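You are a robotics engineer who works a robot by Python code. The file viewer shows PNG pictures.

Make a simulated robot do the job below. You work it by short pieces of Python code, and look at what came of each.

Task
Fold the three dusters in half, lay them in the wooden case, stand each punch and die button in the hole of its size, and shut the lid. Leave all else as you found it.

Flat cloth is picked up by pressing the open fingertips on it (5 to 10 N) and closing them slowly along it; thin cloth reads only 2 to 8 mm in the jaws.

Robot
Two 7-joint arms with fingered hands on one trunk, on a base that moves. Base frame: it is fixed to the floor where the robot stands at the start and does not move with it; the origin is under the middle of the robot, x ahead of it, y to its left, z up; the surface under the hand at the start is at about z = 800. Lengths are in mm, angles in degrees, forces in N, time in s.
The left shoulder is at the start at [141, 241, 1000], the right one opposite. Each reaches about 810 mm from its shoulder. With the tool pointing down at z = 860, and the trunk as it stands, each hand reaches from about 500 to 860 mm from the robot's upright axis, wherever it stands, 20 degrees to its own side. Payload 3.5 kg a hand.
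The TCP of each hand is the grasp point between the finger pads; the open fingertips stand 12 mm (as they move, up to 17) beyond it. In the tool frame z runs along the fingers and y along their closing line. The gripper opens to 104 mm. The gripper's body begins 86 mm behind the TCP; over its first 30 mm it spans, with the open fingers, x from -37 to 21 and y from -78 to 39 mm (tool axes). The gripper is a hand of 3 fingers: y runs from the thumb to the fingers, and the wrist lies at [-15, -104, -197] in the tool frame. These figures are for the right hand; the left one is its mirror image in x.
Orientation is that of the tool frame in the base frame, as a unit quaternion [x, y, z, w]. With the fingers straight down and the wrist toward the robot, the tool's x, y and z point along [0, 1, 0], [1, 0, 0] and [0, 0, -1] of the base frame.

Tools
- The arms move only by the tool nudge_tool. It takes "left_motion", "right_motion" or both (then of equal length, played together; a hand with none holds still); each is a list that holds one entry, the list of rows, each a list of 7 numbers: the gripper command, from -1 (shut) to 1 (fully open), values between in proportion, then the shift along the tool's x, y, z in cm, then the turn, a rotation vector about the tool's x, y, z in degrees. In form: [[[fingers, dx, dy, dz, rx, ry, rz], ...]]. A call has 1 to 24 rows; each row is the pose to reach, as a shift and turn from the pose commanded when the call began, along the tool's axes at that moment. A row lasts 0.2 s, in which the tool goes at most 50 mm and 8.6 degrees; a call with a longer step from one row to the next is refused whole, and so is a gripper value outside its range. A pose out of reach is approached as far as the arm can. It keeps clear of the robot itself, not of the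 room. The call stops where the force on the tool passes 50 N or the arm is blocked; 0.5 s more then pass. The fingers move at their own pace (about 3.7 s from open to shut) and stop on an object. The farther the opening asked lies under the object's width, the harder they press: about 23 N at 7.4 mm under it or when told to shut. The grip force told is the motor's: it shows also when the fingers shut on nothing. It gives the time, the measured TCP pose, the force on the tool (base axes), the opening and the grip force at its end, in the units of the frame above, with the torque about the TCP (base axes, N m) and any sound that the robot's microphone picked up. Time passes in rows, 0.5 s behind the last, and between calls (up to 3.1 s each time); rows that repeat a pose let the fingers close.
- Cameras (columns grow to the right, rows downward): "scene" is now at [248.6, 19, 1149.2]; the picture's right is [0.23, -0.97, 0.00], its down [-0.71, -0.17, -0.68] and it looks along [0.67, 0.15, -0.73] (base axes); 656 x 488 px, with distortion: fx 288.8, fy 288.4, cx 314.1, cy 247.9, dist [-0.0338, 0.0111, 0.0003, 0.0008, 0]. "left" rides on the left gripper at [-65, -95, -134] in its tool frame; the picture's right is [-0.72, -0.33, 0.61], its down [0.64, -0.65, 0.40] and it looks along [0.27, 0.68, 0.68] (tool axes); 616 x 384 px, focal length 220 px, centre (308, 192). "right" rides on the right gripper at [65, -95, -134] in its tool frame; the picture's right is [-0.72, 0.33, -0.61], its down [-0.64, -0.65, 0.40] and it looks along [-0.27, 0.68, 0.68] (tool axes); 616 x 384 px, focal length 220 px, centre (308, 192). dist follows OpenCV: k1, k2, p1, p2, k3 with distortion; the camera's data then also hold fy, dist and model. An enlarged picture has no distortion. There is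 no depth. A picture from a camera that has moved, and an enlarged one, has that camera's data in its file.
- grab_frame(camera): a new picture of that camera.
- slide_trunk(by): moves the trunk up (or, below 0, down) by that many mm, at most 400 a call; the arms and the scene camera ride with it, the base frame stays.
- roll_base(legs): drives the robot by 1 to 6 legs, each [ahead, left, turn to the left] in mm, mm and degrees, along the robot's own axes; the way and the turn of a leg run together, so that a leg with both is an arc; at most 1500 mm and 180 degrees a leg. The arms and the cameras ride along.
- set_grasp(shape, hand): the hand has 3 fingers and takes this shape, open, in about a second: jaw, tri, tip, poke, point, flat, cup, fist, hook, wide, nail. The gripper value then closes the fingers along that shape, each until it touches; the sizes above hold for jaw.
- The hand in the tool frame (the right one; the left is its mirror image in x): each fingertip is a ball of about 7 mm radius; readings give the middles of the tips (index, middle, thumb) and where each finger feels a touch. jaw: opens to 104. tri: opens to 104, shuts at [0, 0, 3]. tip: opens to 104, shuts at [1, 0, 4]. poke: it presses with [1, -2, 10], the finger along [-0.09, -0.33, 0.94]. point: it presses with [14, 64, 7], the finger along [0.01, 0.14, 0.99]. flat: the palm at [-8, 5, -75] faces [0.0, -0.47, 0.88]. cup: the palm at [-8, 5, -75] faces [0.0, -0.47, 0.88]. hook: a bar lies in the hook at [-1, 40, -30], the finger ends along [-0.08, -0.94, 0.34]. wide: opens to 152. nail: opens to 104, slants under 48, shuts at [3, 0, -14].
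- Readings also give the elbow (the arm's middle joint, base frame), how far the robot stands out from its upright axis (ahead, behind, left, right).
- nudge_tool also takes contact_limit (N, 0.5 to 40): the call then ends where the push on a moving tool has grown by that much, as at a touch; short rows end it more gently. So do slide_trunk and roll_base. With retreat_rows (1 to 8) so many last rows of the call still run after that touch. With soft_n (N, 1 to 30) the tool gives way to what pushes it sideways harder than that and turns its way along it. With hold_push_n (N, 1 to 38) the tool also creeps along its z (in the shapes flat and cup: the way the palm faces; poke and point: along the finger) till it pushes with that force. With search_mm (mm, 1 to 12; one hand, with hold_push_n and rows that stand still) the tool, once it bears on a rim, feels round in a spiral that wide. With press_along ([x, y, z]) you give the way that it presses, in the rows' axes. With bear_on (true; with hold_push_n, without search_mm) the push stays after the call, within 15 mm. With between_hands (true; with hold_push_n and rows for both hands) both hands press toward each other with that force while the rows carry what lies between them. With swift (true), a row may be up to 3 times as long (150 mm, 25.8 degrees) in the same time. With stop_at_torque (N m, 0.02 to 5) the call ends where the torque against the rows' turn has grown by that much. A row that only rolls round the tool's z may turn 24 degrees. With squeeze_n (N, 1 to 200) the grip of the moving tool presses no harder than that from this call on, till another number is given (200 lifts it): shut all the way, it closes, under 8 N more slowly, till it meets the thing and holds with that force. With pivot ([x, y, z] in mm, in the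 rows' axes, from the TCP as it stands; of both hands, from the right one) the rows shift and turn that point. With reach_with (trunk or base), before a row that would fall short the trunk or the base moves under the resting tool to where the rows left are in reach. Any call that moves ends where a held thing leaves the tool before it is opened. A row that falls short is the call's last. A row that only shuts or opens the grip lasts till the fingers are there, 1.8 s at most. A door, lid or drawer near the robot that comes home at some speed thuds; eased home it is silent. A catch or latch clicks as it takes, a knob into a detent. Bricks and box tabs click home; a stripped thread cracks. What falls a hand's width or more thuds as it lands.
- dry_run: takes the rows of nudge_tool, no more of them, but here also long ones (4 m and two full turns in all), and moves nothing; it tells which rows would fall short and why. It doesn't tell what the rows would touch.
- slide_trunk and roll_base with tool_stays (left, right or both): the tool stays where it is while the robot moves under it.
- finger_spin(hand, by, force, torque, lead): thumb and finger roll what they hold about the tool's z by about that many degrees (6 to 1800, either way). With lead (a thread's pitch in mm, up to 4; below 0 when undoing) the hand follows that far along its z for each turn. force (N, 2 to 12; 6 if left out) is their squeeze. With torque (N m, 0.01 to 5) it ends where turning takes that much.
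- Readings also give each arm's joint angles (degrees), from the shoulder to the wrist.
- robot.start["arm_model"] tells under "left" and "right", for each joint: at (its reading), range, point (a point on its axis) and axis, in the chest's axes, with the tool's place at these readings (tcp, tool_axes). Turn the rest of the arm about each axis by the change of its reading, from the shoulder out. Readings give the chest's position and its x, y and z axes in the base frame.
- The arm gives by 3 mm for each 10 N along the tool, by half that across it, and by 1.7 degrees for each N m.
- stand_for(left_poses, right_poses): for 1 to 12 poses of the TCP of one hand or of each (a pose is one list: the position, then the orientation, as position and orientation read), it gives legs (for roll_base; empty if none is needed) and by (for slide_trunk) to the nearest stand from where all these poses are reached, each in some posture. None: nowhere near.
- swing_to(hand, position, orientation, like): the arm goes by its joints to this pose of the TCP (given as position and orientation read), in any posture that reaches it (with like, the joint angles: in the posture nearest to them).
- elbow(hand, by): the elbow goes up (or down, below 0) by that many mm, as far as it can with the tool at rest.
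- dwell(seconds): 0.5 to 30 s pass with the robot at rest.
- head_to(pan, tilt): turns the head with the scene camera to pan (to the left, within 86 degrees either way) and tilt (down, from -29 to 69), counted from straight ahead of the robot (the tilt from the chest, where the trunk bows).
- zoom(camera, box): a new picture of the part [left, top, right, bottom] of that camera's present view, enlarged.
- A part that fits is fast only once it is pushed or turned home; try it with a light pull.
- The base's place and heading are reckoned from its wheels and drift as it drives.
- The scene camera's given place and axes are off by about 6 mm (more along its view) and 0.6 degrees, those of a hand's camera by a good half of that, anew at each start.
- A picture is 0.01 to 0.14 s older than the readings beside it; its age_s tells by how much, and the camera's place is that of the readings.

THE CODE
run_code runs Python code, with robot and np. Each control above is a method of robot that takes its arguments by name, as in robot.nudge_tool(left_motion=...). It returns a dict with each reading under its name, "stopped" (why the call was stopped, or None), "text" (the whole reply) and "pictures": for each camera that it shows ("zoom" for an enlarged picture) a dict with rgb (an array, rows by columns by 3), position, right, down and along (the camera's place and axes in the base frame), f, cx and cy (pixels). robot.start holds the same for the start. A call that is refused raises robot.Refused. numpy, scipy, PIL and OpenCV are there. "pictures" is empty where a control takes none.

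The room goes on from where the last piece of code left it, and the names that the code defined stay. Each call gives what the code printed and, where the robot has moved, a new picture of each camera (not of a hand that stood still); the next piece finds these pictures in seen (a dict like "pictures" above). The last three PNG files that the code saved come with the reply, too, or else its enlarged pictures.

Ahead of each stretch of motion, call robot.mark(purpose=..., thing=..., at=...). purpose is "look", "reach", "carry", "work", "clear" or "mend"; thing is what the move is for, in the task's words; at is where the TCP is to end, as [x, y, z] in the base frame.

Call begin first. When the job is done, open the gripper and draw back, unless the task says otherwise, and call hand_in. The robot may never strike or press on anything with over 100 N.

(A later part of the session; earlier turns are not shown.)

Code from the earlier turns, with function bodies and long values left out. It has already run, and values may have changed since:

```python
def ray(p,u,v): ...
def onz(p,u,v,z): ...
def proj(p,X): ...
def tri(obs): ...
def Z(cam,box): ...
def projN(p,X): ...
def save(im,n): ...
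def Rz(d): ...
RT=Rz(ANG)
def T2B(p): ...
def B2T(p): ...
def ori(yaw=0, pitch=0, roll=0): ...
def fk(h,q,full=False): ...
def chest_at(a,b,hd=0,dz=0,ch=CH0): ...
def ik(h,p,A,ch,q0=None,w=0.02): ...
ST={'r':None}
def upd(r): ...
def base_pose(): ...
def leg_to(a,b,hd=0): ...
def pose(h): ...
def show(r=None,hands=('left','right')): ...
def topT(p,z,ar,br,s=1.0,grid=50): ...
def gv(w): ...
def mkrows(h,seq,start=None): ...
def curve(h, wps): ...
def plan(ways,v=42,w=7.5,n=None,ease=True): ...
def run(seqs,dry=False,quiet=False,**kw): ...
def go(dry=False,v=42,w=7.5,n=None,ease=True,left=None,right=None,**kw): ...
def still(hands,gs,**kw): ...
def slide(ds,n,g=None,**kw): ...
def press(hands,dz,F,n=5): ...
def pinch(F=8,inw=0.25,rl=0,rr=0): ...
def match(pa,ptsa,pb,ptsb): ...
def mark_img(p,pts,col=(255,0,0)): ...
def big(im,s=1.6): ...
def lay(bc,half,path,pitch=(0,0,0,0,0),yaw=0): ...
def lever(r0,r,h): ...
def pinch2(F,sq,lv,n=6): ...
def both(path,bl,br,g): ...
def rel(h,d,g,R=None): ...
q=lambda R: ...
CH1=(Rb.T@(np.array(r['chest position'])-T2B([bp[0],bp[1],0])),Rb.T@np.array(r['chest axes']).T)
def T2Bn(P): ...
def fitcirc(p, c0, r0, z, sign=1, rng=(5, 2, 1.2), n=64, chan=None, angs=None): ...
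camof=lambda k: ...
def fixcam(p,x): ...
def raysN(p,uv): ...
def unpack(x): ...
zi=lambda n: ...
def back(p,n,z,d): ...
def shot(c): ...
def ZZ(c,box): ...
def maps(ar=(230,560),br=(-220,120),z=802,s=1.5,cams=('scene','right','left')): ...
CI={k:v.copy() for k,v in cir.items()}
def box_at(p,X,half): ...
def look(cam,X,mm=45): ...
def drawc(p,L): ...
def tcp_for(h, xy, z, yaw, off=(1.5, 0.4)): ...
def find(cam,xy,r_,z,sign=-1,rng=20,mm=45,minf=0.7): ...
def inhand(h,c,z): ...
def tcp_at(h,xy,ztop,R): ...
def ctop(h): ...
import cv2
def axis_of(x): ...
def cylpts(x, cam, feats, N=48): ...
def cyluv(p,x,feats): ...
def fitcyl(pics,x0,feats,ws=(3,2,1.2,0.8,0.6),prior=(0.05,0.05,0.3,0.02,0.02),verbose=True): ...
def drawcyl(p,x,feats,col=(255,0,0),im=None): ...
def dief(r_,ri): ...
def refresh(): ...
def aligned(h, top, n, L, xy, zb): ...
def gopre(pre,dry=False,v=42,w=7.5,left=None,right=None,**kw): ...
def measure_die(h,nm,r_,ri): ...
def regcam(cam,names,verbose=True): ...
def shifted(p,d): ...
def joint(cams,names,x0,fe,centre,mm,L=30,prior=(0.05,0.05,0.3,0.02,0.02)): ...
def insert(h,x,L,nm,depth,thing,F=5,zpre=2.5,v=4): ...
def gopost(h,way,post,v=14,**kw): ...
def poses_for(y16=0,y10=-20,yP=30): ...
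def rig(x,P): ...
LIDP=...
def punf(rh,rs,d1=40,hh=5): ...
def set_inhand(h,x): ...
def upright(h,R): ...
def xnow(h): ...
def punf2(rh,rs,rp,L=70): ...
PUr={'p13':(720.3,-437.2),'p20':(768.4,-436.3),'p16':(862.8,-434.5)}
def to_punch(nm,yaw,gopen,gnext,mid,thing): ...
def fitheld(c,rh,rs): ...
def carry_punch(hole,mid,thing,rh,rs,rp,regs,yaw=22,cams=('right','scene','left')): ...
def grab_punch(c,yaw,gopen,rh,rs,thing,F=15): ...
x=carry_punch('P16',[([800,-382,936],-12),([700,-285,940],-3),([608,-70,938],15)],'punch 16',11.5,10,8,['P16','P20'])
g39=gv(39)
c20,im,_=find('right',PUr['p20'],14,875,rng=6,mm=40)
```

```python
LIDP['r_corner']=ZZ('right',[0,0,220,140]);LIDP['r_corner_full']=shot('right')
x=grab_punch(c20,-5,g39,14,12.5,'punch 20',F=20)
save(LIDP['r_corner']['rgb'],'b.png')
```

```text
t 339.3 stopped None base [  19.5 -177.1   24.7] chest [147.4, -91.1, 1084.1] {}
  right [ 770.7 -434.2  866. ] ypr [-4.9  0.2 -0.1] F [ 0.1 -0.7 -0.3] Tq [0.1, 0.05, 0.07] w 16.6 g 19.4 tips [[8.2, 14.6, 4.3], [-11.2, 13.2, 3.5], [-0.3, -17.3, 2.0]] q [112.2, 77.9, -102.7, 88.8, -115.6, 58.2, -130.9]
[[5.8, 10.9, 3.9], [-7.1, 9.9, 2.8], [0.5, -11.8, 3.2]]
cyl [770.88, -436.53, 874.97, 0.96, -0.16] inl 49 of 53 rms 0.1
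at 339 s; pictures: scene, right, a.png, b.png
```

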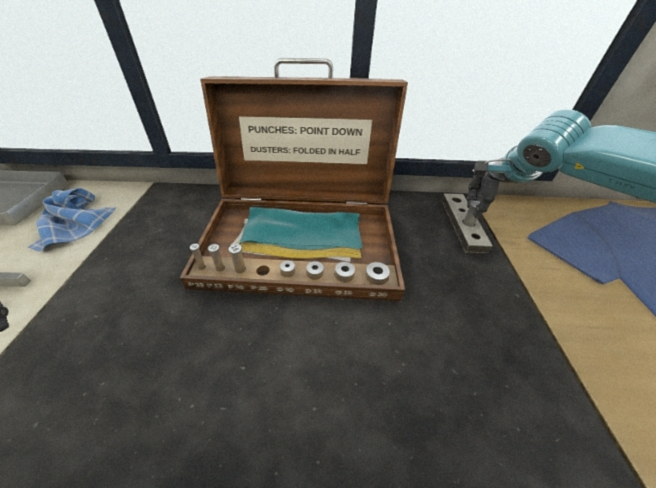

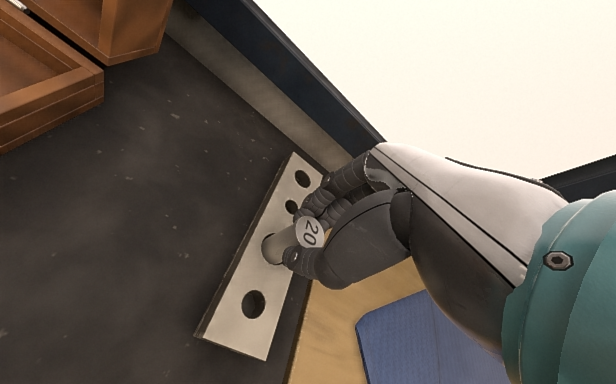

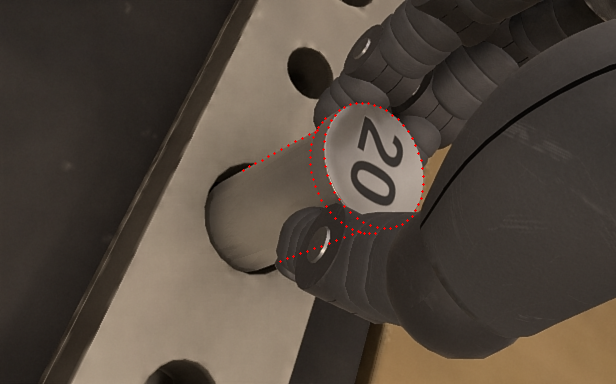

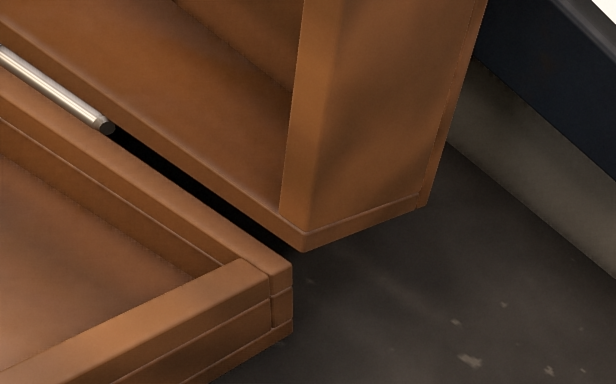

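```python
x=carry_punch('P20',[([712,-340,936],0),([612,-105,940],16)],'punch 20',14,12.5,10,['P20'],cams=('right','scene'))
```

```text
every row is in reach
right fingertips at the last pose, as now bent (base frame): [[543.0, 249.0, 892.0], [555.0, 234.0, 892.0], [526.0, 221.0, 893.0]]
t 343.2 stopped None base [  19.5 -177.1   24.7] chest [147.4, -91.1, 1084.9] {}
  right [585.5   9.2 895.6] ypr [22.   1.4  0.3] F [ 1.2 -0.4 -3.3] Tq [0.09, 0.09, 0.11] w 16.3 g 19.9 tips [[8.2, 14.6, 4.3], [-11.2, 13.2, 3.5], [1.3, -16.7, 2.3]] q [114.8, 24.2, -101.1, 102.4, -120.5, 76.5, -93.0]
[586.6   7.1 904.6   0.   -0.5] [[5.3, 11.2, 3.9], [-6.8, 9.7, 4.2], [0.5, -11.6, 2.3]]
   right P20 ([0.15, 0.59], np.float64(13.17), np.float64(0.671875))
   scene P20 ([-0.32, -0.21], np.float64(13.15), np.float64(0.75))
cyl [586.99, 7.57, 904.2, 0.68, -0.14] inl 171 of 189 rms 0.18
foot [586.16, 7.74, 834.21]
[586.7   6.1  13. ]
at 343 s; pictures: scene, right, a.png, b.png
```

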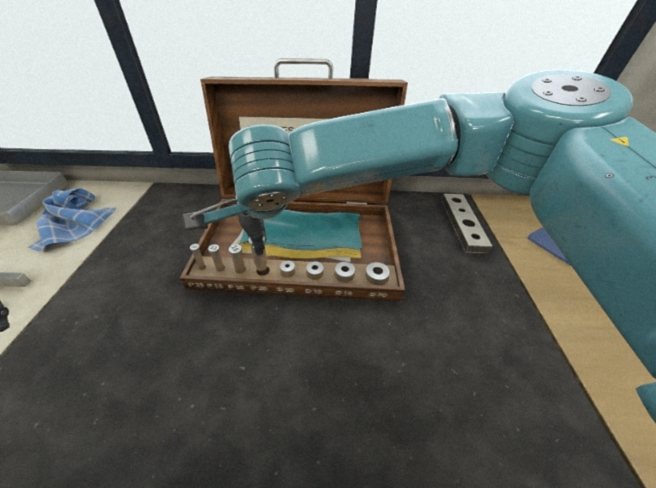

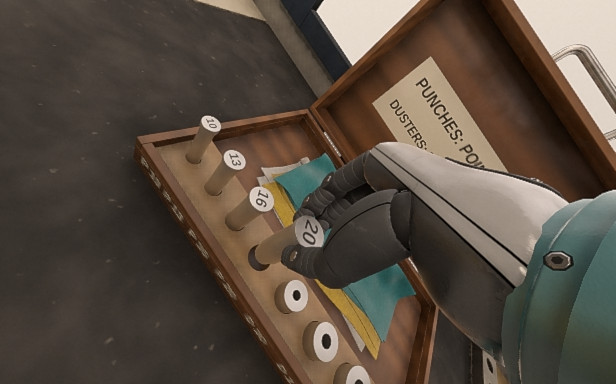

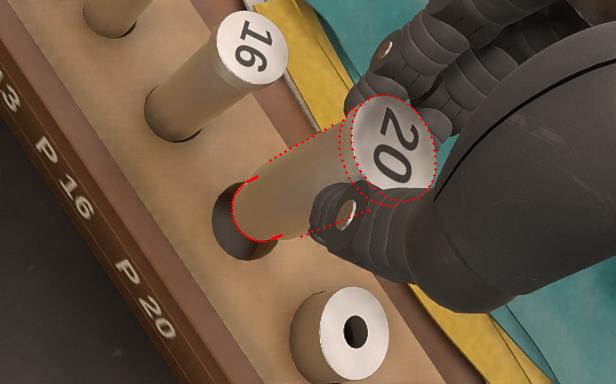

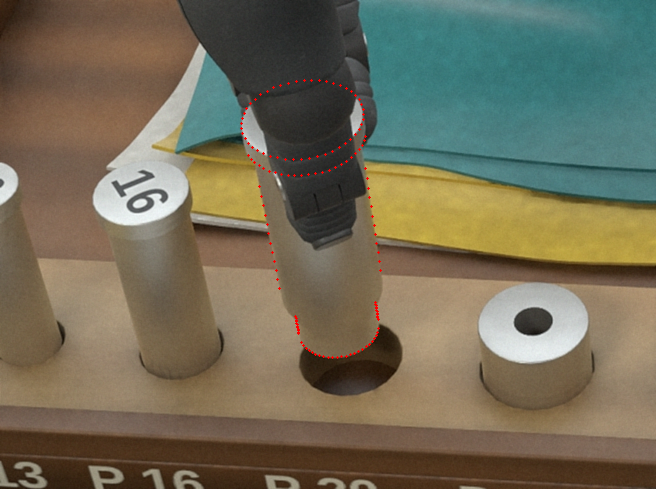

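```python
LIDP['r_handle']=ZZ('right',[470,0,616,190]);LIDP['r_handle_full']=shot('right')
set_inhand('right',x)
r=insert('right',x,70,'P20',16,'punch 20',F=4,zpre=3,v=4)
p=look('right',[*CI['P20'][:2],848],42);save(p['rgb'],'a.png')
p=look('scene',[*CI['P20'][:2],848],42);save(p['rgb'],'b.png');print(np.round(xnow('right'),2))
save(LIDP['r_handle']['rgb'],'c.png')
```

```text
[585.3   7.7 887.5] [585.3   7.7 868.5]
t 345.3 stopped None base [  19.5 -177.1   24.7] chest [147.3, -91.1, 1085.0] {}
  right [586.1   7.  869.5] ypr [22.   1.6 -0.3] F [-0.2 -0.5 -3.1] Tq [0.09, -0.02, 0.07] w 16.3 g 19.7 tips [[8.2, 14.6, 4.3], [-11.2, 13.2, 3.5], [1.3, -16.7, 2.3]] q [112.4, 24.0, -103.0, 102.7, -124.2, 75.4, -91.1]
[587.5   5.4 878.1   0.2   0.3]
at 345 s; pictures: scene, right, a.png, b.png, c.png
```

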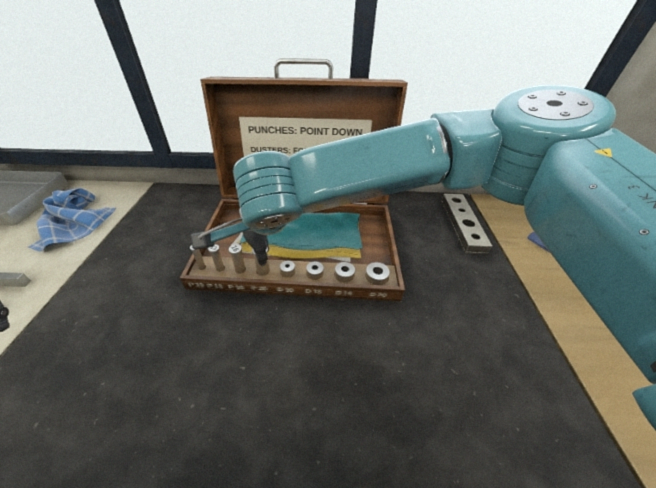

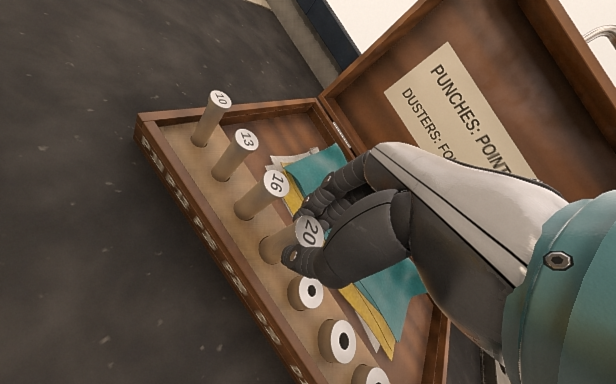

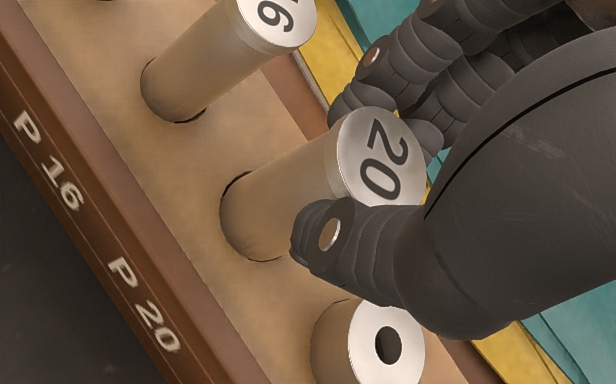

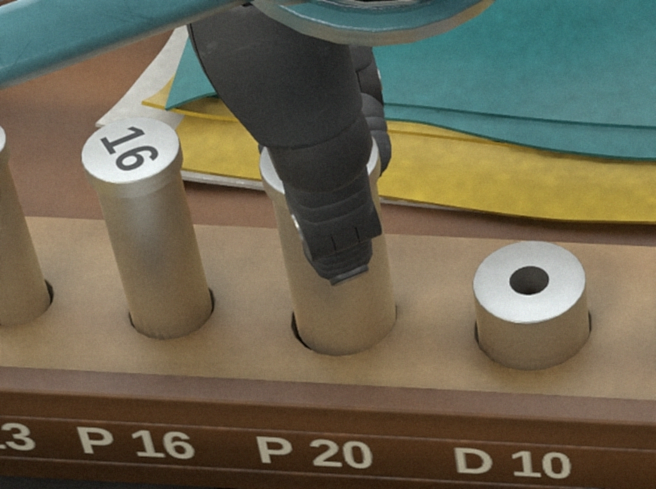

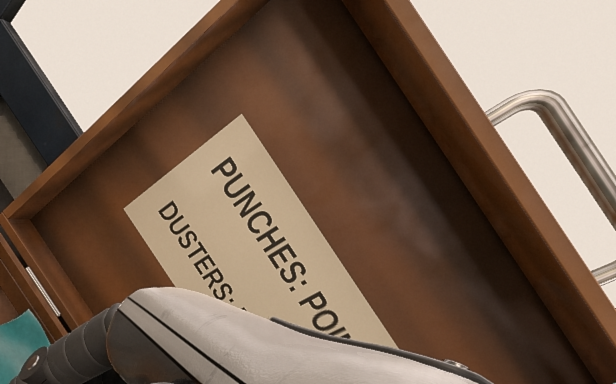

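```python
save(LIDP['sc_handle']['rgb'],'a.png');save(LIDP['r_handle']['rgb'],'b.png')
pl=shot('left');save(pl['rgb'],'c.png')
for k in LIDP: print(k,B2T(LIDP[k]['position']),LIDP[k]['rgb'].shape)
```

```text
sc_full [ 221.7 -122.4 1233.8] (488, 656, 3)
sc_top [ 221.7 -122.4 1233.8] (489, 656, 3)
sc_handle [ 221.7 -122.4 1233.8] (489, 656, 3)
sc_case [ 221.7 -122.4 1233.8] (489, 656, 3)
r_hinge [ 725.6 -281.2  983. ] (384, 616, 3)
r_corner [ 682.5 -361.7 1027.7] (384, 616, 3)
r_corner_full [ 682.5 -361.7 1027.7] (384, 616, 3)
r_handle [ 473.    32.5 1027.2] (384, 616, 3)
r_handle_full [ 473.    32.5 1027.2] (384, 616, 3)
at 345 s; pictures: a.png, b.png, c.png
```

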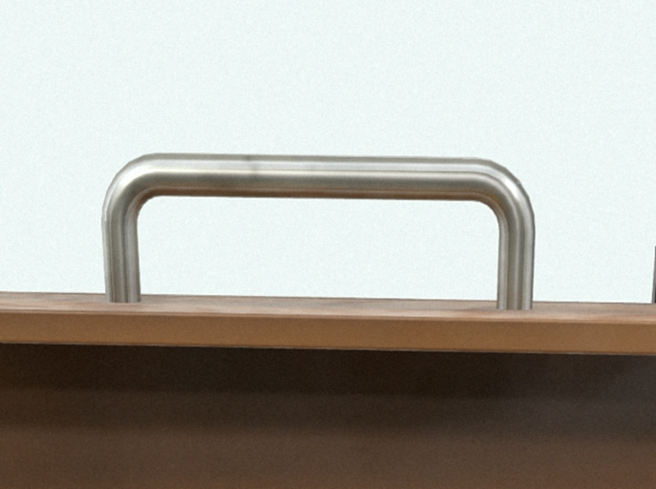

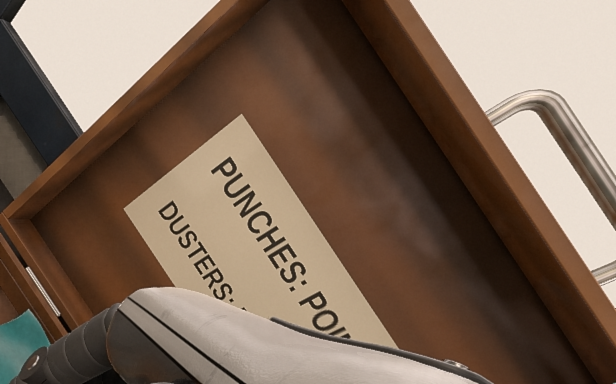

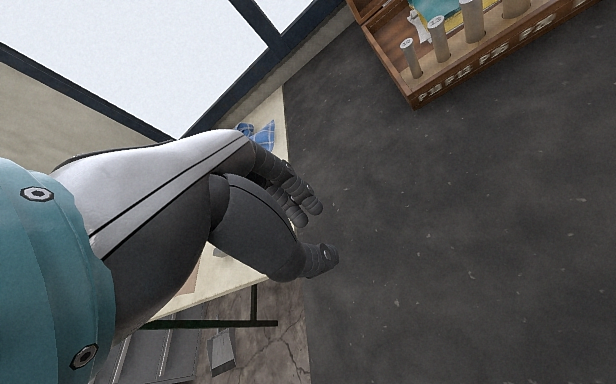

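```python
def T3(name,obs):
    X,e=tri([(LIDP[k],u,v) for k,u,v in obs]);X=RT.T@X;print(name,np.round(X,1).tolist(),np.round(e,1).tolist());return X
hL=T3('handle left corner',[('sc_handle',119.5,173.5),('r_handle',539.2,91.5)])
lTL=T3('label TL',[('sc_top',142,337),('r_handle',243,114)])
lBL=T3('label BL',[('sc_top',155,460),('r_handle',123,209)])
pin=T3('pin right end',[('sc_case',517,135),('r_corner',107,127)])
lbr=T3('lid bottom right rim',[('sc_case',573,134),('r_corner',305,252)])
cbr=T3('case back right top',[('sc_case',574,141),('r_corner',292,264)])
def onplane(p,u,v,P0,n):
    X0=RT.T@np.array(p['position'],float);X1=RT.T@onz(p,u,v,900.0 if X0[2]>950 else 800);d=X1-X0
    return X0+d*((np.array(P0)-X0)@n)/(d@n)
print('lid back corner',onplane(LIDP['r_corner'],427,206,lbr,np.array([0,1,0])))
print('lid back edge up',onplane(LIDP['r_corner'],489,0,lbr,np.array([0,1,0])), 'rim edge up',onplane(LIDP['r_corner'],343,0,lbr,np.array([0,1,0])))
print('handle right',onplane(LIDP['sc_handle'],517,180,hL+[1.5,0,0],np.array([1,0,0])))
for uv in((31,225),(621,236)): print('lid top rim corner',[np.round(onplane(LIDP['sc_top'],*uv,[a_,0,0],np.array([1,0,0])),1).tolist() for a_ in(835,845,855)])
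LIDP['r_top']=ZZ('right',[380,0,616,150]);save(LIDP['r_top']['rgb'],'a.png');save(LIDP['r_handle_full']['rgb'],'b.png')
```

```text
handle left corner [881.7, 7.1, 1117.7] [0.0, 0.0]
label TL [878.6, 101.8, 1007.3] [0.3, 0.3]
label BL [862.7, 103.0, 909.8] [0.6, 0.6]
pin right end [813.0, -203.0, 834.5] [0.2, 0.2]
lid bottom right rim [814.6, -253.8, 837.7] [0.1, 0.1]
case back right top [809.5, -254.3, 834.6] [1.2, 1.2]
lid back corner [ 866.3 -253.8  831.4]
lid back edge up [ 876.5 -253.8  905.3] rim edge up [ 824.1 -253.8  912.6]
handle right [ 883.2 -101.5 1117.5]
lid top rim corner [[835.0, 151.4, 1094.5], [845.0, 155.8, 1092.2], [855.0, 160.3, 1089.9]]
lid top rim corner [[835.0, -248.5, 1095.3], [845.0, -250.5, 1093.1], [855.0, -252.6, 1090.8]]
at 345 s; pictures: a.png, b.png
```

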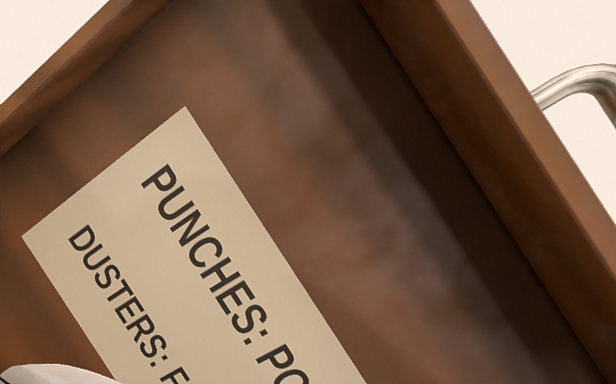

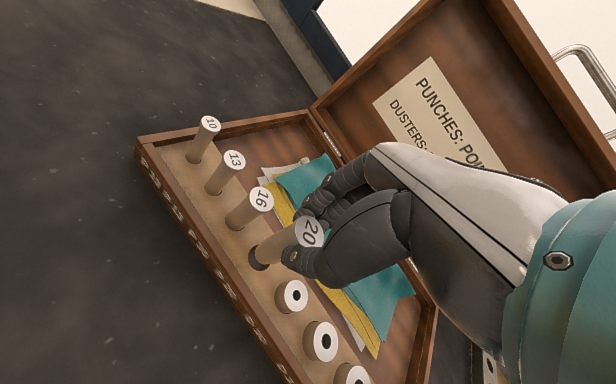

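```python
YC=0.83
def cframe(): 
    c_,s_=np.cos(np.radians(YC)),np.sin(np.radians(YC));return np.array([c_,s_,0]),np.array([-s_,c_,0])
EA,EB=cframe();HP=np.array([810.8,-47.5,834.5]);BL_,BN_=290.3,31.6
def barpos(phi,db=0):
    # phi: lid opening angle in degrees (0 shut)
    c_,s_=np.cos(np.radians(phi)),np.sin(np.radians(phi))
    return HP+EA*(-BL_*c_+BN_*s_)+np.array([0,0,BL_*s_+BN_*c_])+EB*db
def lidpose(phi,th,d=-8,db=0):
    R=ori(YC,th);return (barpos(phi,db)-RT.T@(R@np.array([-2,0,d]))),R
print(barpos(98),barpos(0))
ch=chest_at(19.5,-177.1,24.7,ch=CH1)
for th0,th1 in((30,45),(35,50),(40,40),(30,35),(25,55)):
    q_=np.array(ST['r']['right_joint angles']);print('sched',th0,th1)
    for phi in(98,85,70,55,40,25,10,0):
        th=th0+(th1-th0)*(98-phi)/98;p_,R=lidpose(phi,th)
        q_,e,el=ik('right',T2B(p_),R,ch,q0=q_);print('  ',phi,round(th),np.round(p_),round(float(e),1),np.round(q_).astype(int).tolist(),el)
```

```text
[ 882.5  -46.5 1117.6] [520.5 -51.7 866.1]
sched 30 45
   98 30 [ 886.  -44. 1111.] 0.1 [122, 6, -102, 27, -125, 55, -124] [ 485.8 -233.9 1165.8]
   85 32 [ 821.  -45. 1120.] 0.0 [129, 20, -104, 64, -133, 70, -104] [ 496.8 -307.3 1193.7]
   70 34 [ 746.  -46. 1111.] 0.0 [132, 26, -104, 88, -136, 84, -92] [ 494.4 -338.8 1206.2]
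   55 37 [ 675.  -47. 1084.] 0.0 [133, 26, -105, 106, -138, 96, -80] [ 493.9 -343.3 1207.6]
   40 39 [ 614.  -48. 1039.] 0.0 [130, 23, -107, 119, -141, 108, -67] [ 497.9 -322.7 1195.7]
   25 41 [566. -49. 980.] 0.0 [132, 12, -119, 126, -136, 113, -46] [ 483.3 -270.5 1205.4]
   10 43 [536. -49. 910.] 0.0 [130, -4, -132, 126, -130, 113, -25] [ 455.  -196.7 1192.8]
   0 45 [526. -50. 860.] 0.0 [124, -12, -139, 122, -129, 113, -15] [ 440.1 -157.8 1158.6]
sched 35 50
   98 35 [ 887.  -44. 1111.] 0.0 [123, 11, -105, 39, -132, 56, -112] [ 494.7 -259.2 1168.1]
   85 37 [ 822.  -45. 1120.] 0.0 [129, 21, -107, 69, -138, 70, -98] [ 497.8 -314.3 1193.6]
   70 39 [ 746.  -46. 1112.] 0.0 [133, 26, -107, 92, -141, 84, -87] [ 494.5 -340.4 1206.1]
   55 42 [ 675.  -47. 1084.] 0.0 [133, 26, -108, 109, -143, 98, -77] [ 494.  -340.5 1207.1]
   40 44 [ 614.  -48. 1040.] 0.0 [129, 22, -109, 120, -146, 111, -65] [ 498.1 -315.8 1193.3]
   25 46 [567. -49. 980.] 0.0 [135, 7, -125, 126, -135, 113, -39] [ 467.3 -248.5 1221.1]
   10 48 [536. -49. 911.] 0.0 [132, -10, -137, 125, -127, 113, -18] [ 432.8 -170.3 1197.8]
   0 50 [527. -50. 861.] 0.0 [125, -19, -144, 120, -125, 113, -10] [ 416.4 -133.2 1157.6]
sched 40 40
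   98 40 [ 888.  -44. 1111.] 0.0 [123, 14, -108, 46, -140, 56, -103] [ 499.1 -273.3 1167.6]
   85 40 [ 822.  -45. 1120.] 0.0 [129, 22, -108, 72, -142, 70, -95] [ 498.4 -317.3 1193.1]
   70 40 [ 746.  -46. 1112.] 0.0 [133, 26, -108, 92, -142, 84, -86] [ 493.9 -340.4 1207.3]
   55 40 [ 675.  -47. 1084.] 0.0 [134, 26, -107, 108, -141, 97, -77] [ 492.7 -341.3 1209.9]
   40 40 [ 614.  -48. 1039.] 0.0 [130, 22, -108, 119, -141, 108, -66] [ 496.5 -320.8 1198.5]
   25 40 [566. -49. 980.] 0.0 [131, 13, -117, 126, -136, 113, -48] [ 486.5 -275.1 1201.4]
   10 40 [536. -49. 910.] 0.0 [128, 1, -128, 126, -132, 113, -30] [ 469.  -215.1 1186. ]
   0 40 [526. -50. 860.] 0.0 [123, -5, -134, 123, -133, 113, -22] [ 462.5 -184.8 1153.7]
sched 30 35
   98 30 [ 886.  -44. 1111.] 0.1 [122, 6, -102, 27, -125, 55, -124] [ 485.8 -233.9 1165.8]
   85 31 [ 821.  -45. 1120.] 0.0 [129, 20, -104, 63, -131, 70, -106] [ 496.1 -305.  1194.6]
   70 31 [ 745.  -46. 1111.] 0.0 [133, 25, -104, 86, -133, 83, -94] [ 493.3 -337.1 1208.4]
   55 32 [ 674.  -47. 1084.] 0.0 [134, 26, -104, 104, -133, 94, -82] [ 492.3 -344.6 1211. ]
   40 33 [ 613.  -48. 1039.] 0.0 [131, 24, -105, 117, -134, 105, -70] [ 495.9 -329.6 1201.6]
   25 34 [565. -49. 979.] 0.0 [126, 18, -109, 125, -136, 113, -56] [ 500.5 -295.8 1178.9]
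   10 34 [535. -49. 909.] 0.0 [125, 7, -121, 127, -134, 113, -38] [ 488.1 -243.  1170.3]
   0 35 [525. -50. 860.] 0.0 [120, 1, -128, 124, -136, 113, -29] [ 482.3 -212.8 1142.8]
sched 25 55
   98 25 [ 886.  -44. 1110.] 6.6 [121, 0, -97, 12, -119, 55, -137] [ 470.8 -202.8 1163.4]
   85 29 [ 821.  -45. 1119.] 0.0 [127, 19, -100, 61, -131, 71, -109] [ 497.4 -301.9 1190. ]
   70 34 [ 746.  -46. 1111.] 0.0 [131, 26, -101, 88, -137, 85, -93] [ 497.5 -338.7 1199.3]
   55 38 [ 675.  -47. 1084.] 0.0 [131, 27, -103, 107, -142, 98, -80] [ 498.2 -343.1 1198. ]
   40 43 [ 614.  -48. 1039.] 0.0 [127, 23, -106, 120, -147, 112, -68] [ 502.6 -319.  1182.9]
   25 47 [567. -49. 980.] 0.0 [136, 5, -127, 126, -135, 113, -38] [ 463.  -242.9 1224.3]
   10 52 [537. -49. 911.] 0.0 [133, -15, -140, 124, -125, 113, -14] [ 416.7 -152.7 1197.8]
   0 55 [527. -50. 862.] 17.2 [126, -21, -145, 119, -124, 113, -9] [ 408.1 -127.3 1161.4]
at 345 s; pictures: none, as the robot has not moved
```

```python
g22=gv(23)
def thof(phi): return 35+2*phi/98
pg,Rg=lidpose(98,thof(98),d=-6);zt=RT.T@Rg[:,2]
pre_=pg-zt*34;print(pg,pre_)
p0=B2T(pose('right')[0]);A0=pose('right')[1]
wa=[(p0+[0,0,36],A0,gv(39)),([630,-10,1010],ori(15,10),gv(34)),([750,-36,1142],ori(5,28),g22),(pre_+[-30,0,24],ori(1.5,35),g22),(pre_,Rg,g22)]
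seq=[(T2B(p_),R,g) for p_,R,g in wa]+[(T2B(pg),Rg,g22)]+[(T2B(lidpose(ph,thof(ph),-6)[0]),lidpose(ph,thof(ph),-6)[1],-1) for ph in np.linspace(92,0,16)]
pe,Re=lidpose(0,35,-6);seq.append((T2B(pe-RT.T@Re[:,2]*45),Re,g22))
r=robot.dry_run(right_motion=[mkrows('right',seq)]);print(r['text'])
```

```text
[ 886.1  -44.4 1112.8] [ 865.6  -44.7 1139.9]
every row is in reach
right fingertips at the last pose, as now bent (base frame): [[489.0, 157.0, 903.0], [495.0, 140.0, 901.0], [467.0, 141.0, 885.0]]
at 345 s; pictures: scene
```

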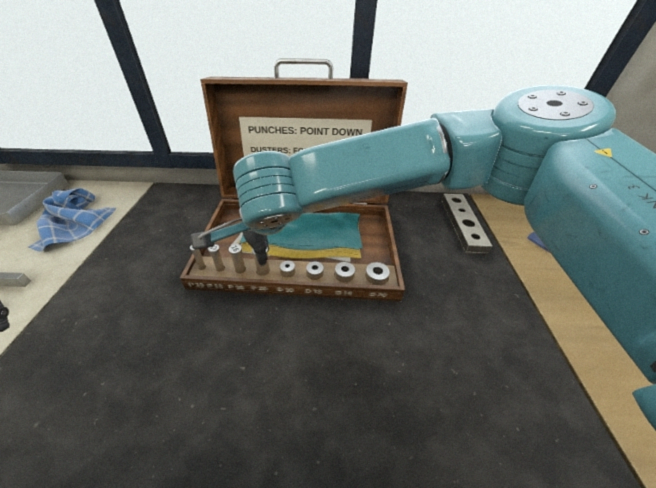

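```python
robot.mark(purpose='reach',thing='lid handle',at=T2B(pg).tolist())
r=gopre({'right':[gv(39)]},right=wa,v=40)
pH=look('right',barpos(98),70);save(pH['rgb'],'a.png')
pS=look('scene',barpos(98),70);save(pS['rgb'],'b.png')
save(ZZ('scene',[170,180,420,310])['rgb'],'c.png')
```

```text
rows 16
t 350.0 stopped None base [  19.5 -177.1   24.7] chest [147.2, -91.2, 1085.0] {}
  right [ 864.3  -44.4 1140.2] ypr [ 1.1 36.9  0. ] F [ 0.4 -0.5 -2.7] Tq [0.05, -0.33, 0.13] w 23.8 g 0.0 tips [[5.9, 18.7, 4.6], [-12.3, 19.3, 4.1], [-0.5, -18.5, 3.5]] q [125.1, 15.0, -101.2, 49.0, -137.2, 61.8, -109.9]
at 350 s; pictures: scene, right, a.png, b.png, c.png
```

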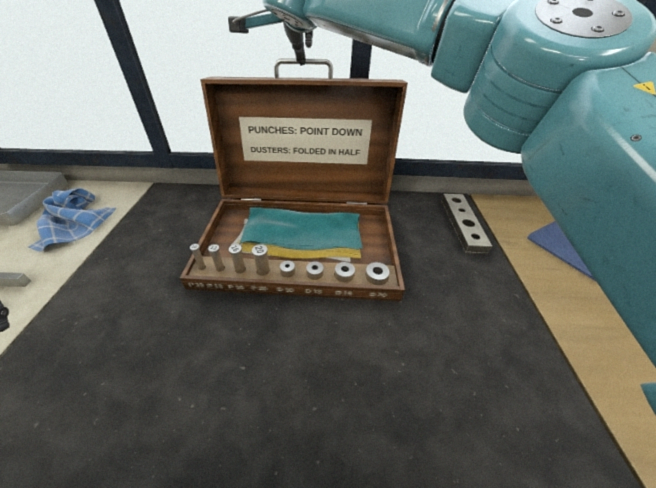

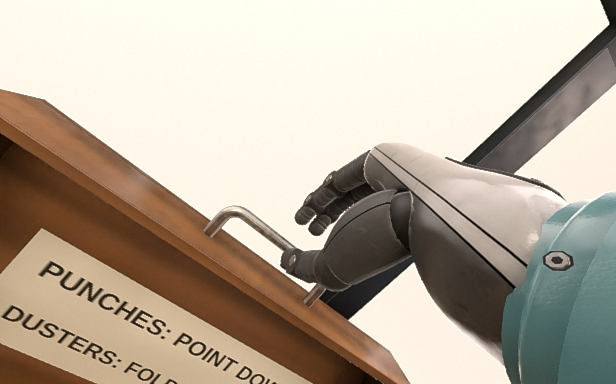

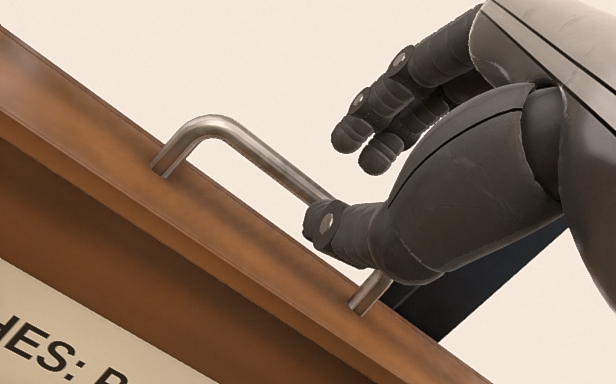

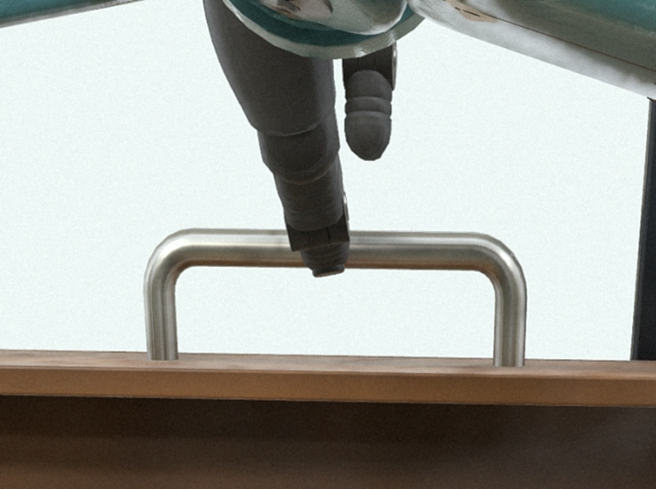

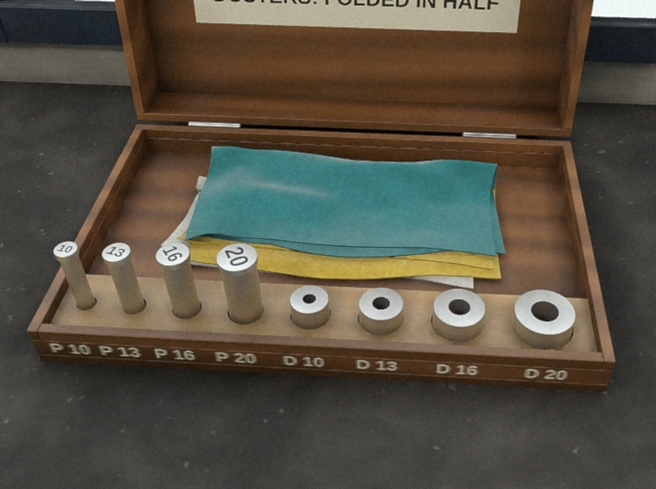

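```python
LIDP['r_h2']=pH;LIDP['sc_h2']=pS
def drawpts(p,P,col=(255,0,0),im=None):
    im=p['rgb'].copy() if im is None else im;u,v=projN(p,T2Bn(np.array(P)))
    for a_,b_ in zip(u,v): cv2.circle(im,(int(round(a_)),int(round(b_))),1,col,-1)
    return im
ud=EA*np.sin(np.radians(8))+np.array([0,0,np.cos(np.radians(8))]);nd=EA*np.cos(np.radians(8))-np.array([0,0,np.sin(np.radians(8))])
P=[barpos(98,t) for t in np.linspace(-54.3,54.3,28)]+[barpos(98,s_*54.3)-ud*t for s_ in(-1,1) for t in np.linspace(0,30,9)]
E=[barpos(98,t)-ud*30+nd*k for t in np.linspace(-120,120,40) for k in(-31.6,20.4)]
save(drawpts(pH,E,(0,255,0),drawpts(pH,P)),'a.png');save(drawpts(pS,E,(0,255,0),drawpts(pS,P)),'b.png')
for nm,r_,rs in(('P10',8,6.5),('P13',9.5,8),('P16',11.5,10),('P20',14,12.5)):
    p=look('scene',[*CI[nm][:2],850],42);fitcyl([p],[CI[nm][0]-0.4,CI[nm][1]-0.2,878.3,0,0],punf(r_,rs,50),ws=(1.5,1,0.7),prior=(0.1,0.1,1,0.03,0.03))
p=look('scene',[*CI['D20'][:2],835],35);fitcyl([p],[CI['D20'][0]-0.4,CI['D20'][1]-0.2,838.5,0,0],[('c',21.45,0,'all'),('c',10.1,0,'all'),('s',21.45,2,10)],prior=(3,3,0.01,0.02,0.02))
```

```text
cyl [584.62, 126.1, 878.26, 0.77, 0.32] inl 92 of 94 rms 0.12
cyl [589.05, 92.51, 873.98, 0.15, 0.06] inl 90 of 94 rms 0.09
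cyl [590.8, 52.67, 873.42, 0.87, 0.37] inl 84 of 85 rms 0.12
cyl [591.03, 6.99, 874.01, 0.36, 0.08] inl 89 of 91 rms 0.11
cyl [595.38, -212.26, 832.71, -0.32, 0.26] inl 107 of 113 rms 0.15
at 350 s; pictures: a.png, b.png
```

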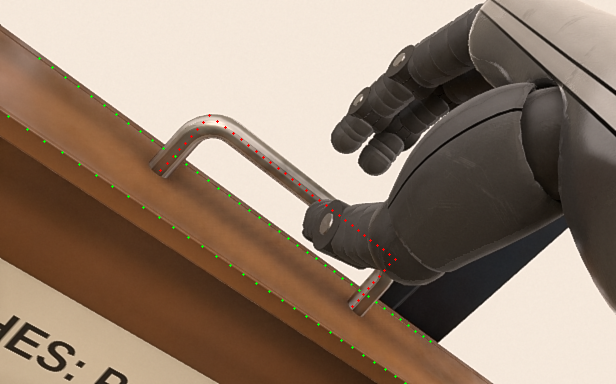

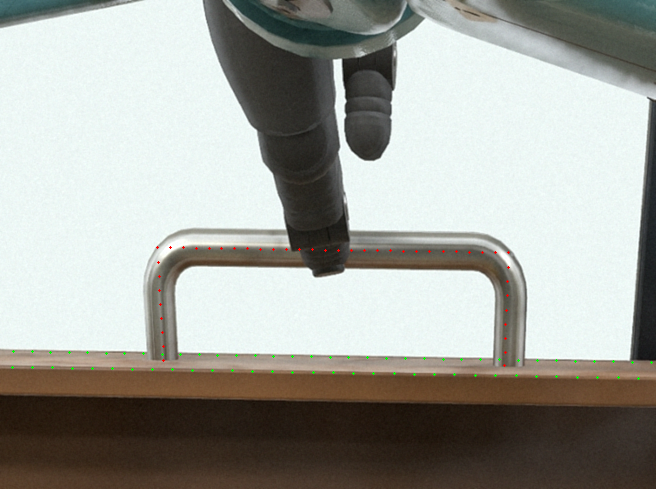

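```python
pg2=pg+np.array([0.8,0,0.8])
r=gopost('right',[(pg2,Rg,g22)],[g22,-1,-1],v=11,squeeze_n=18);print(r.get('right_touch'))
pH=look('right',barpos(98),45);save(pH['rgb'],'a.png')
pS=look('scene',barpos(98),60);save(pS['rgb'],'b.png')
```

```text
t 352.9 stopped None base [  19.5 -177.2   24.7] chest [148.0, -91.1, 1084.7] {}
  right [ 888.4  -46.3 1111.4] ypr [ 0.2 37.3  0.2] F [ 2.  -2.3 -2.9] Tq [0.12, -0.34, 0.02] w 1.4 g 18.1 tips [[10.9, 0.6, 2.8], [-11.3, 0.9, 0.5], [0.1, -7.5, 2.0]] q [121.3, 12.4, -102.2, 41.4, -138.6, 56.7, -109.6]
[[10.9, 2.0, -6.6], [-10.8, 0.1, -3.8], [1.0, -6.2, -7.5]]
at 353 s; pictures: scene, right, a.png, b.png
```

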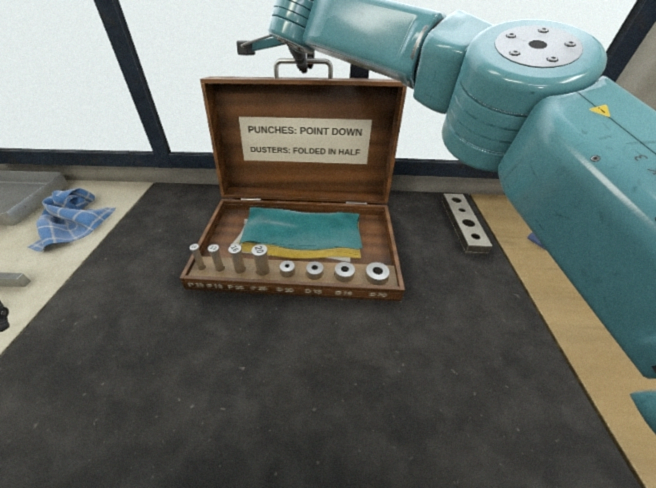

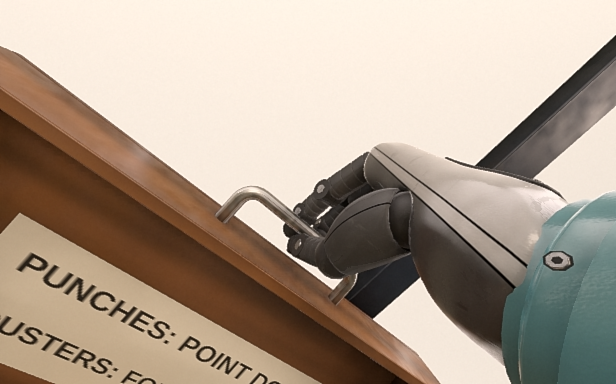

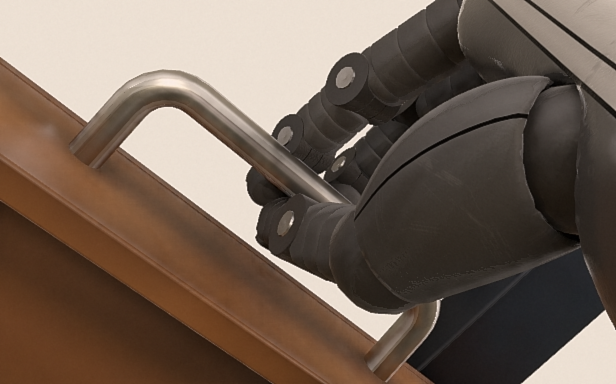

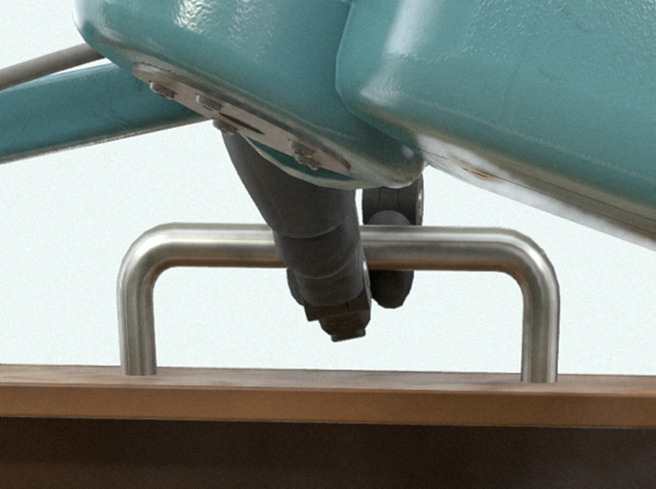

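```python
pp,A=pose('right');OB=A.T@(T2Bn(barpos(98)[None])[0]-pp);print(OB)
def arcseq(phis):
    out=[]
    for ph in phis:
        R=ori(YC,thof(ph));out.append((T2Bn(barpos(ph)[None])[0]-R@OB,R,-1))
    return out
robot.mark(purpose='work',thing='lid',at=arcseq([0])[0][0].tolist())
r=run({'right':arcseq([97.3,96.3,95.2,94.1,93,92,91,90])},contact_limit=12);print(r.get('right_touch'))
pS=look('scene',barpos(90),90);save(drawpts(pS,[barpos(90,t) for t in np.linspace(-54,54,28)]),'a.png')
```

```text
[-0.1 -1.  -8.5]
t 355.1 stopped None base [  19.5 -177.1   24.7] chest [147.9, -90.7, 1084.8] {}
  right [ 848.8  -45.6 1118.5] ypr [ 1.2 36.9 -0.2] F [  2.2  -1.9 -10.5] Tq [0.13, -0.37, 0.21] w 0.0 g 18.3 tips [[5.6, 0.5, 2.4], [-10.8, -0.8, 1.1], [0.0, -7.8, 2.0]] q [125.0, 18.9, -102.5, 59.5, -140.0, 65.8, -103.8]
[[5.2, 0.1, -4.5], [-10.1, -2.2, -3.2], [0.6, -5.8, -5.2]]
at 355 s; pictures: scene, right, a.png
```

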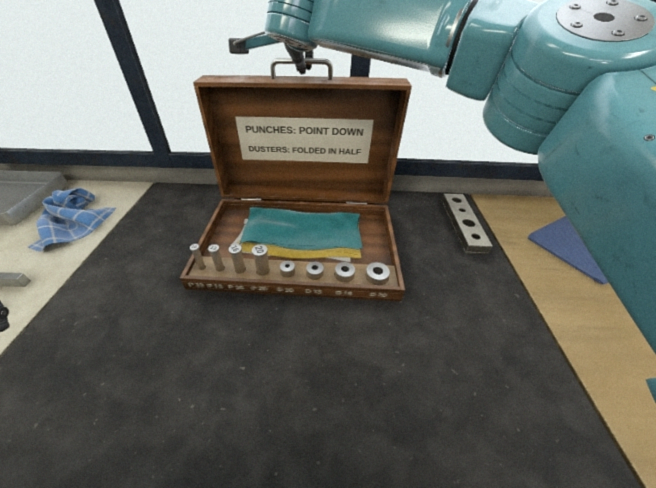

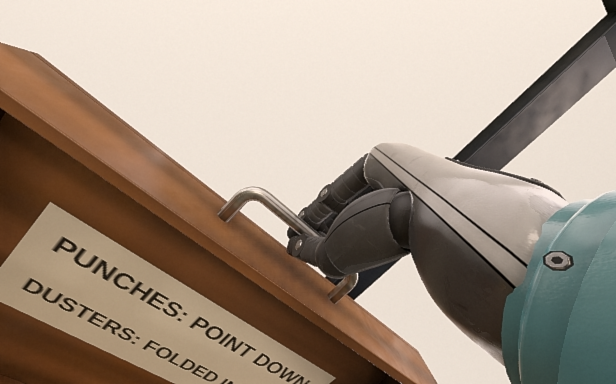

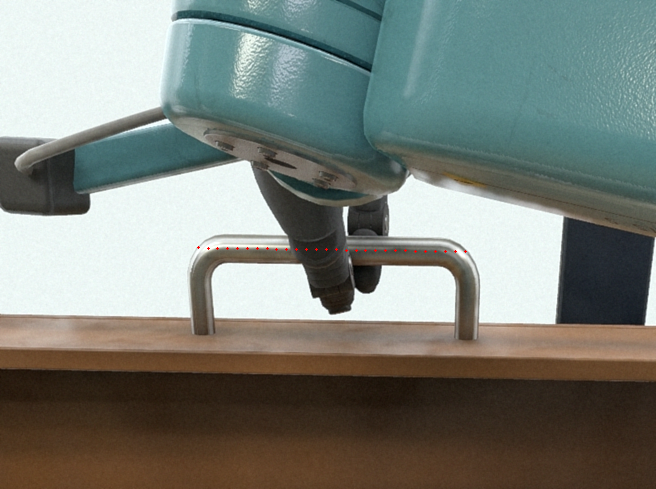

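```python
def arcseq2(phis,corr,dr=1.0):
    out=[]
    for ph in phis:
        R=ori(YC,thof(ph));bp=barpos(ph);rad=(bp-HP)/np.linalg.norm(bp-HP)
        out.append((T2Bn((bp-rad*dr+corr)[None])[0]-R@OB,R,-1))
    return out
N=22;tt=np.linspace(0,1,400);vel=np.clip(np.minimum(tt/0.18,(1-tt)/0.3),0.25,1);cum=np.cumsum(vel);cum=(cum-cum[0])/(cum[-1]-cum[0])
phis=90-82*np.interp(np.arange(1,N+1)/N,tt,cum);print(np.round(phis,1))
sq={'right':arcseq2(phis,np.array([0.3,-1.3,-2.0]))}
r=run(sq,dry=True)
if 'every row is in reach' in r['text']:
    r=run(sq);print(r.get('right_touch'));print(B2T(sq['right'][-1][0]));print(r['text'][:300])
    pH=look('right',barpos(8),70);save(drawpts(pH,[barpos(8,t) for t in np.linspace(-54,54,28)]),'a.png')
    pl=look('left',[560,120,860],90);save(pl['rgb'],'b.png')
```

```text
[88.8 86.9 83.9 79.6 74.8 70.  65.2 60.4 55.5 50.7 45.9 41.1 36.3 31.5 26.7 22.  18.  14.8 12.2 10.4  9.2  8. ]
every row is in reach
right fingertips at the last pose, as now bent (base frame): [[512.0, 162.0, 899.0], [516.0, 145.0, 899.0], [507.0, 153.0, 894.0]]
t 360.0 stopped None base [  19.5 -177.1   24.7] chest [148.4, -90.1, 1083.2] {}
  right [535.9 -53.5 900.8] ypr [ 0.4 35.5  0.6] F [ 9.2  1.8 -5.9] Tq [0.13, -0.26, 0.12] w 0.0 g 17.8 tips [[6.2, 1.4, 3.9], [-10.2, -2.6, 1.2], [1.6, -6.7, 3.2]] q [126.7, 4.8, -125.5, 126.8, -132.8, 111.0, -32.7]
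[[7.1, 3.0, -11.0], None, [0.9, -4.4, -4.3]]
[534.7 -52.7 897.6]
time: 360.0
left_position: [218.3, 378.4, 943.4]
left_orientation: [0.427, 0.904, 0.0, -0.001]
left_force: [0.2, 0.0, -0.2]
left_wrist_torque: [0.02, 0.01, 0.03]
left_gripper_width: 29.0
left_grasp_force: 0.1
left_shape: jaw
left_fingertips: [[-6.3, 21.0, 4.0], [11.3, 21.4, 3.7], [1.2, -22.2, 3.2]]
at 360 s; pictures: scene, right, a.png, b.png
```

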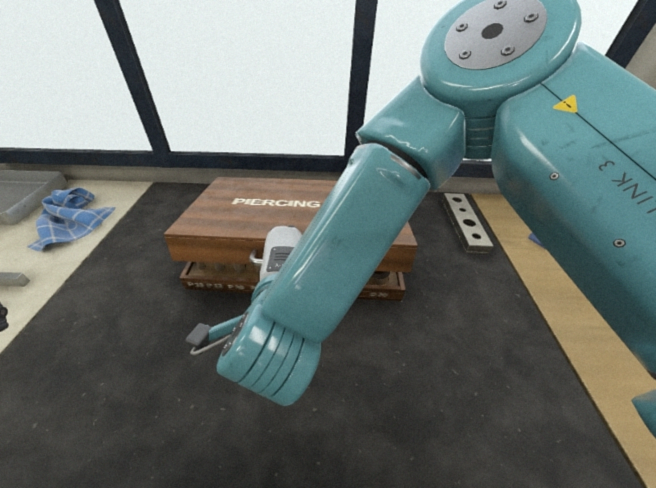

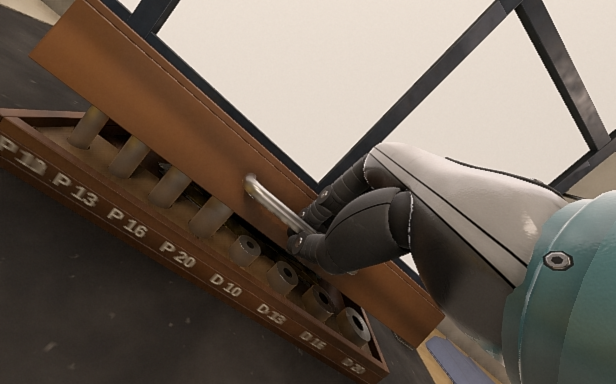

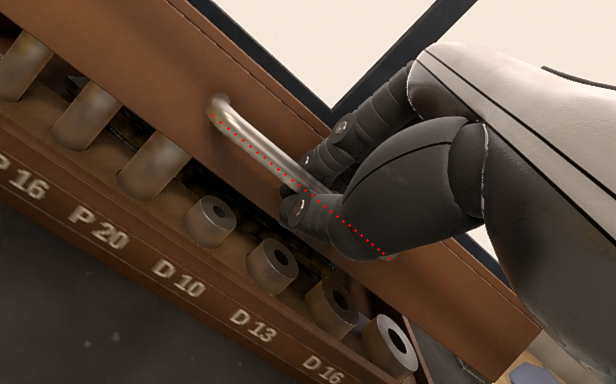

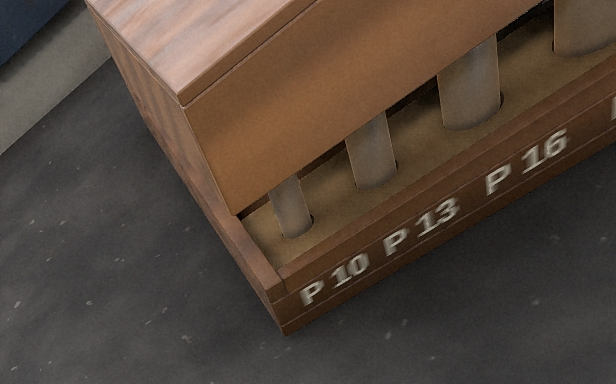

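```python
pp,A=pose('right');base8=arcseq2([8],np.zeros(3))[0][0];cor=RT.T@(pp-base8);print(cor)
phs=[7.2,6.2,5.2,4.2,3.2,2.3,1.5,0.8,0.2,-0.3,-0.7]
sq={'right':[arcseq2([ph],cor+np.array([2.2*min(1,(i+1)/3),0,0]))[0] for i,ph in enumerate(phs)]}
print(B2T(sq['right'][-1][0]))
r=run(sq,contact_limit=9);print(r.get('right_touch'));print([l for l in r['text'].split('\n') if 'sound' in l or 'hear' in l or 'click' in l or 'thud' in l])
pH=look('right',barpos(0),90);save(drawpts(pH,[barpos(0,t) for t in np.linspace(-54,54,28)]),'a.png')
pl=look('left',[560,120,850],80);save(pl['rgb'],'b.png')
```

```text
[ 1.5 -2.1  1.2]
[530.5 -53.6 857.3]
t 362.5 stopped None base [  19.5 -177.1   24.7] chest [148.0, -90.4, 1083.3] {}
  right [529.  -53.6 858.2] ypr [ 1.1 35.  -0.2] F [ 4.1  1.5 -4.6] Tq [0.1, -0.32, 0.08] w 0.0 g 18.1 tips [[6.2, 1.4, 3.9], [-9.9, -2.7, 0.7], [0.5, -7.5, 1.2]] q [120.8, 1.4, -129.6, 124.1, -135.6, 111.7, -28.9]
[[6.9, 2.8, -11.7], None, [1.2, -5.1, -4.8]]
[]
at 363 s; pictures: scene, right, a.png, b.png
```

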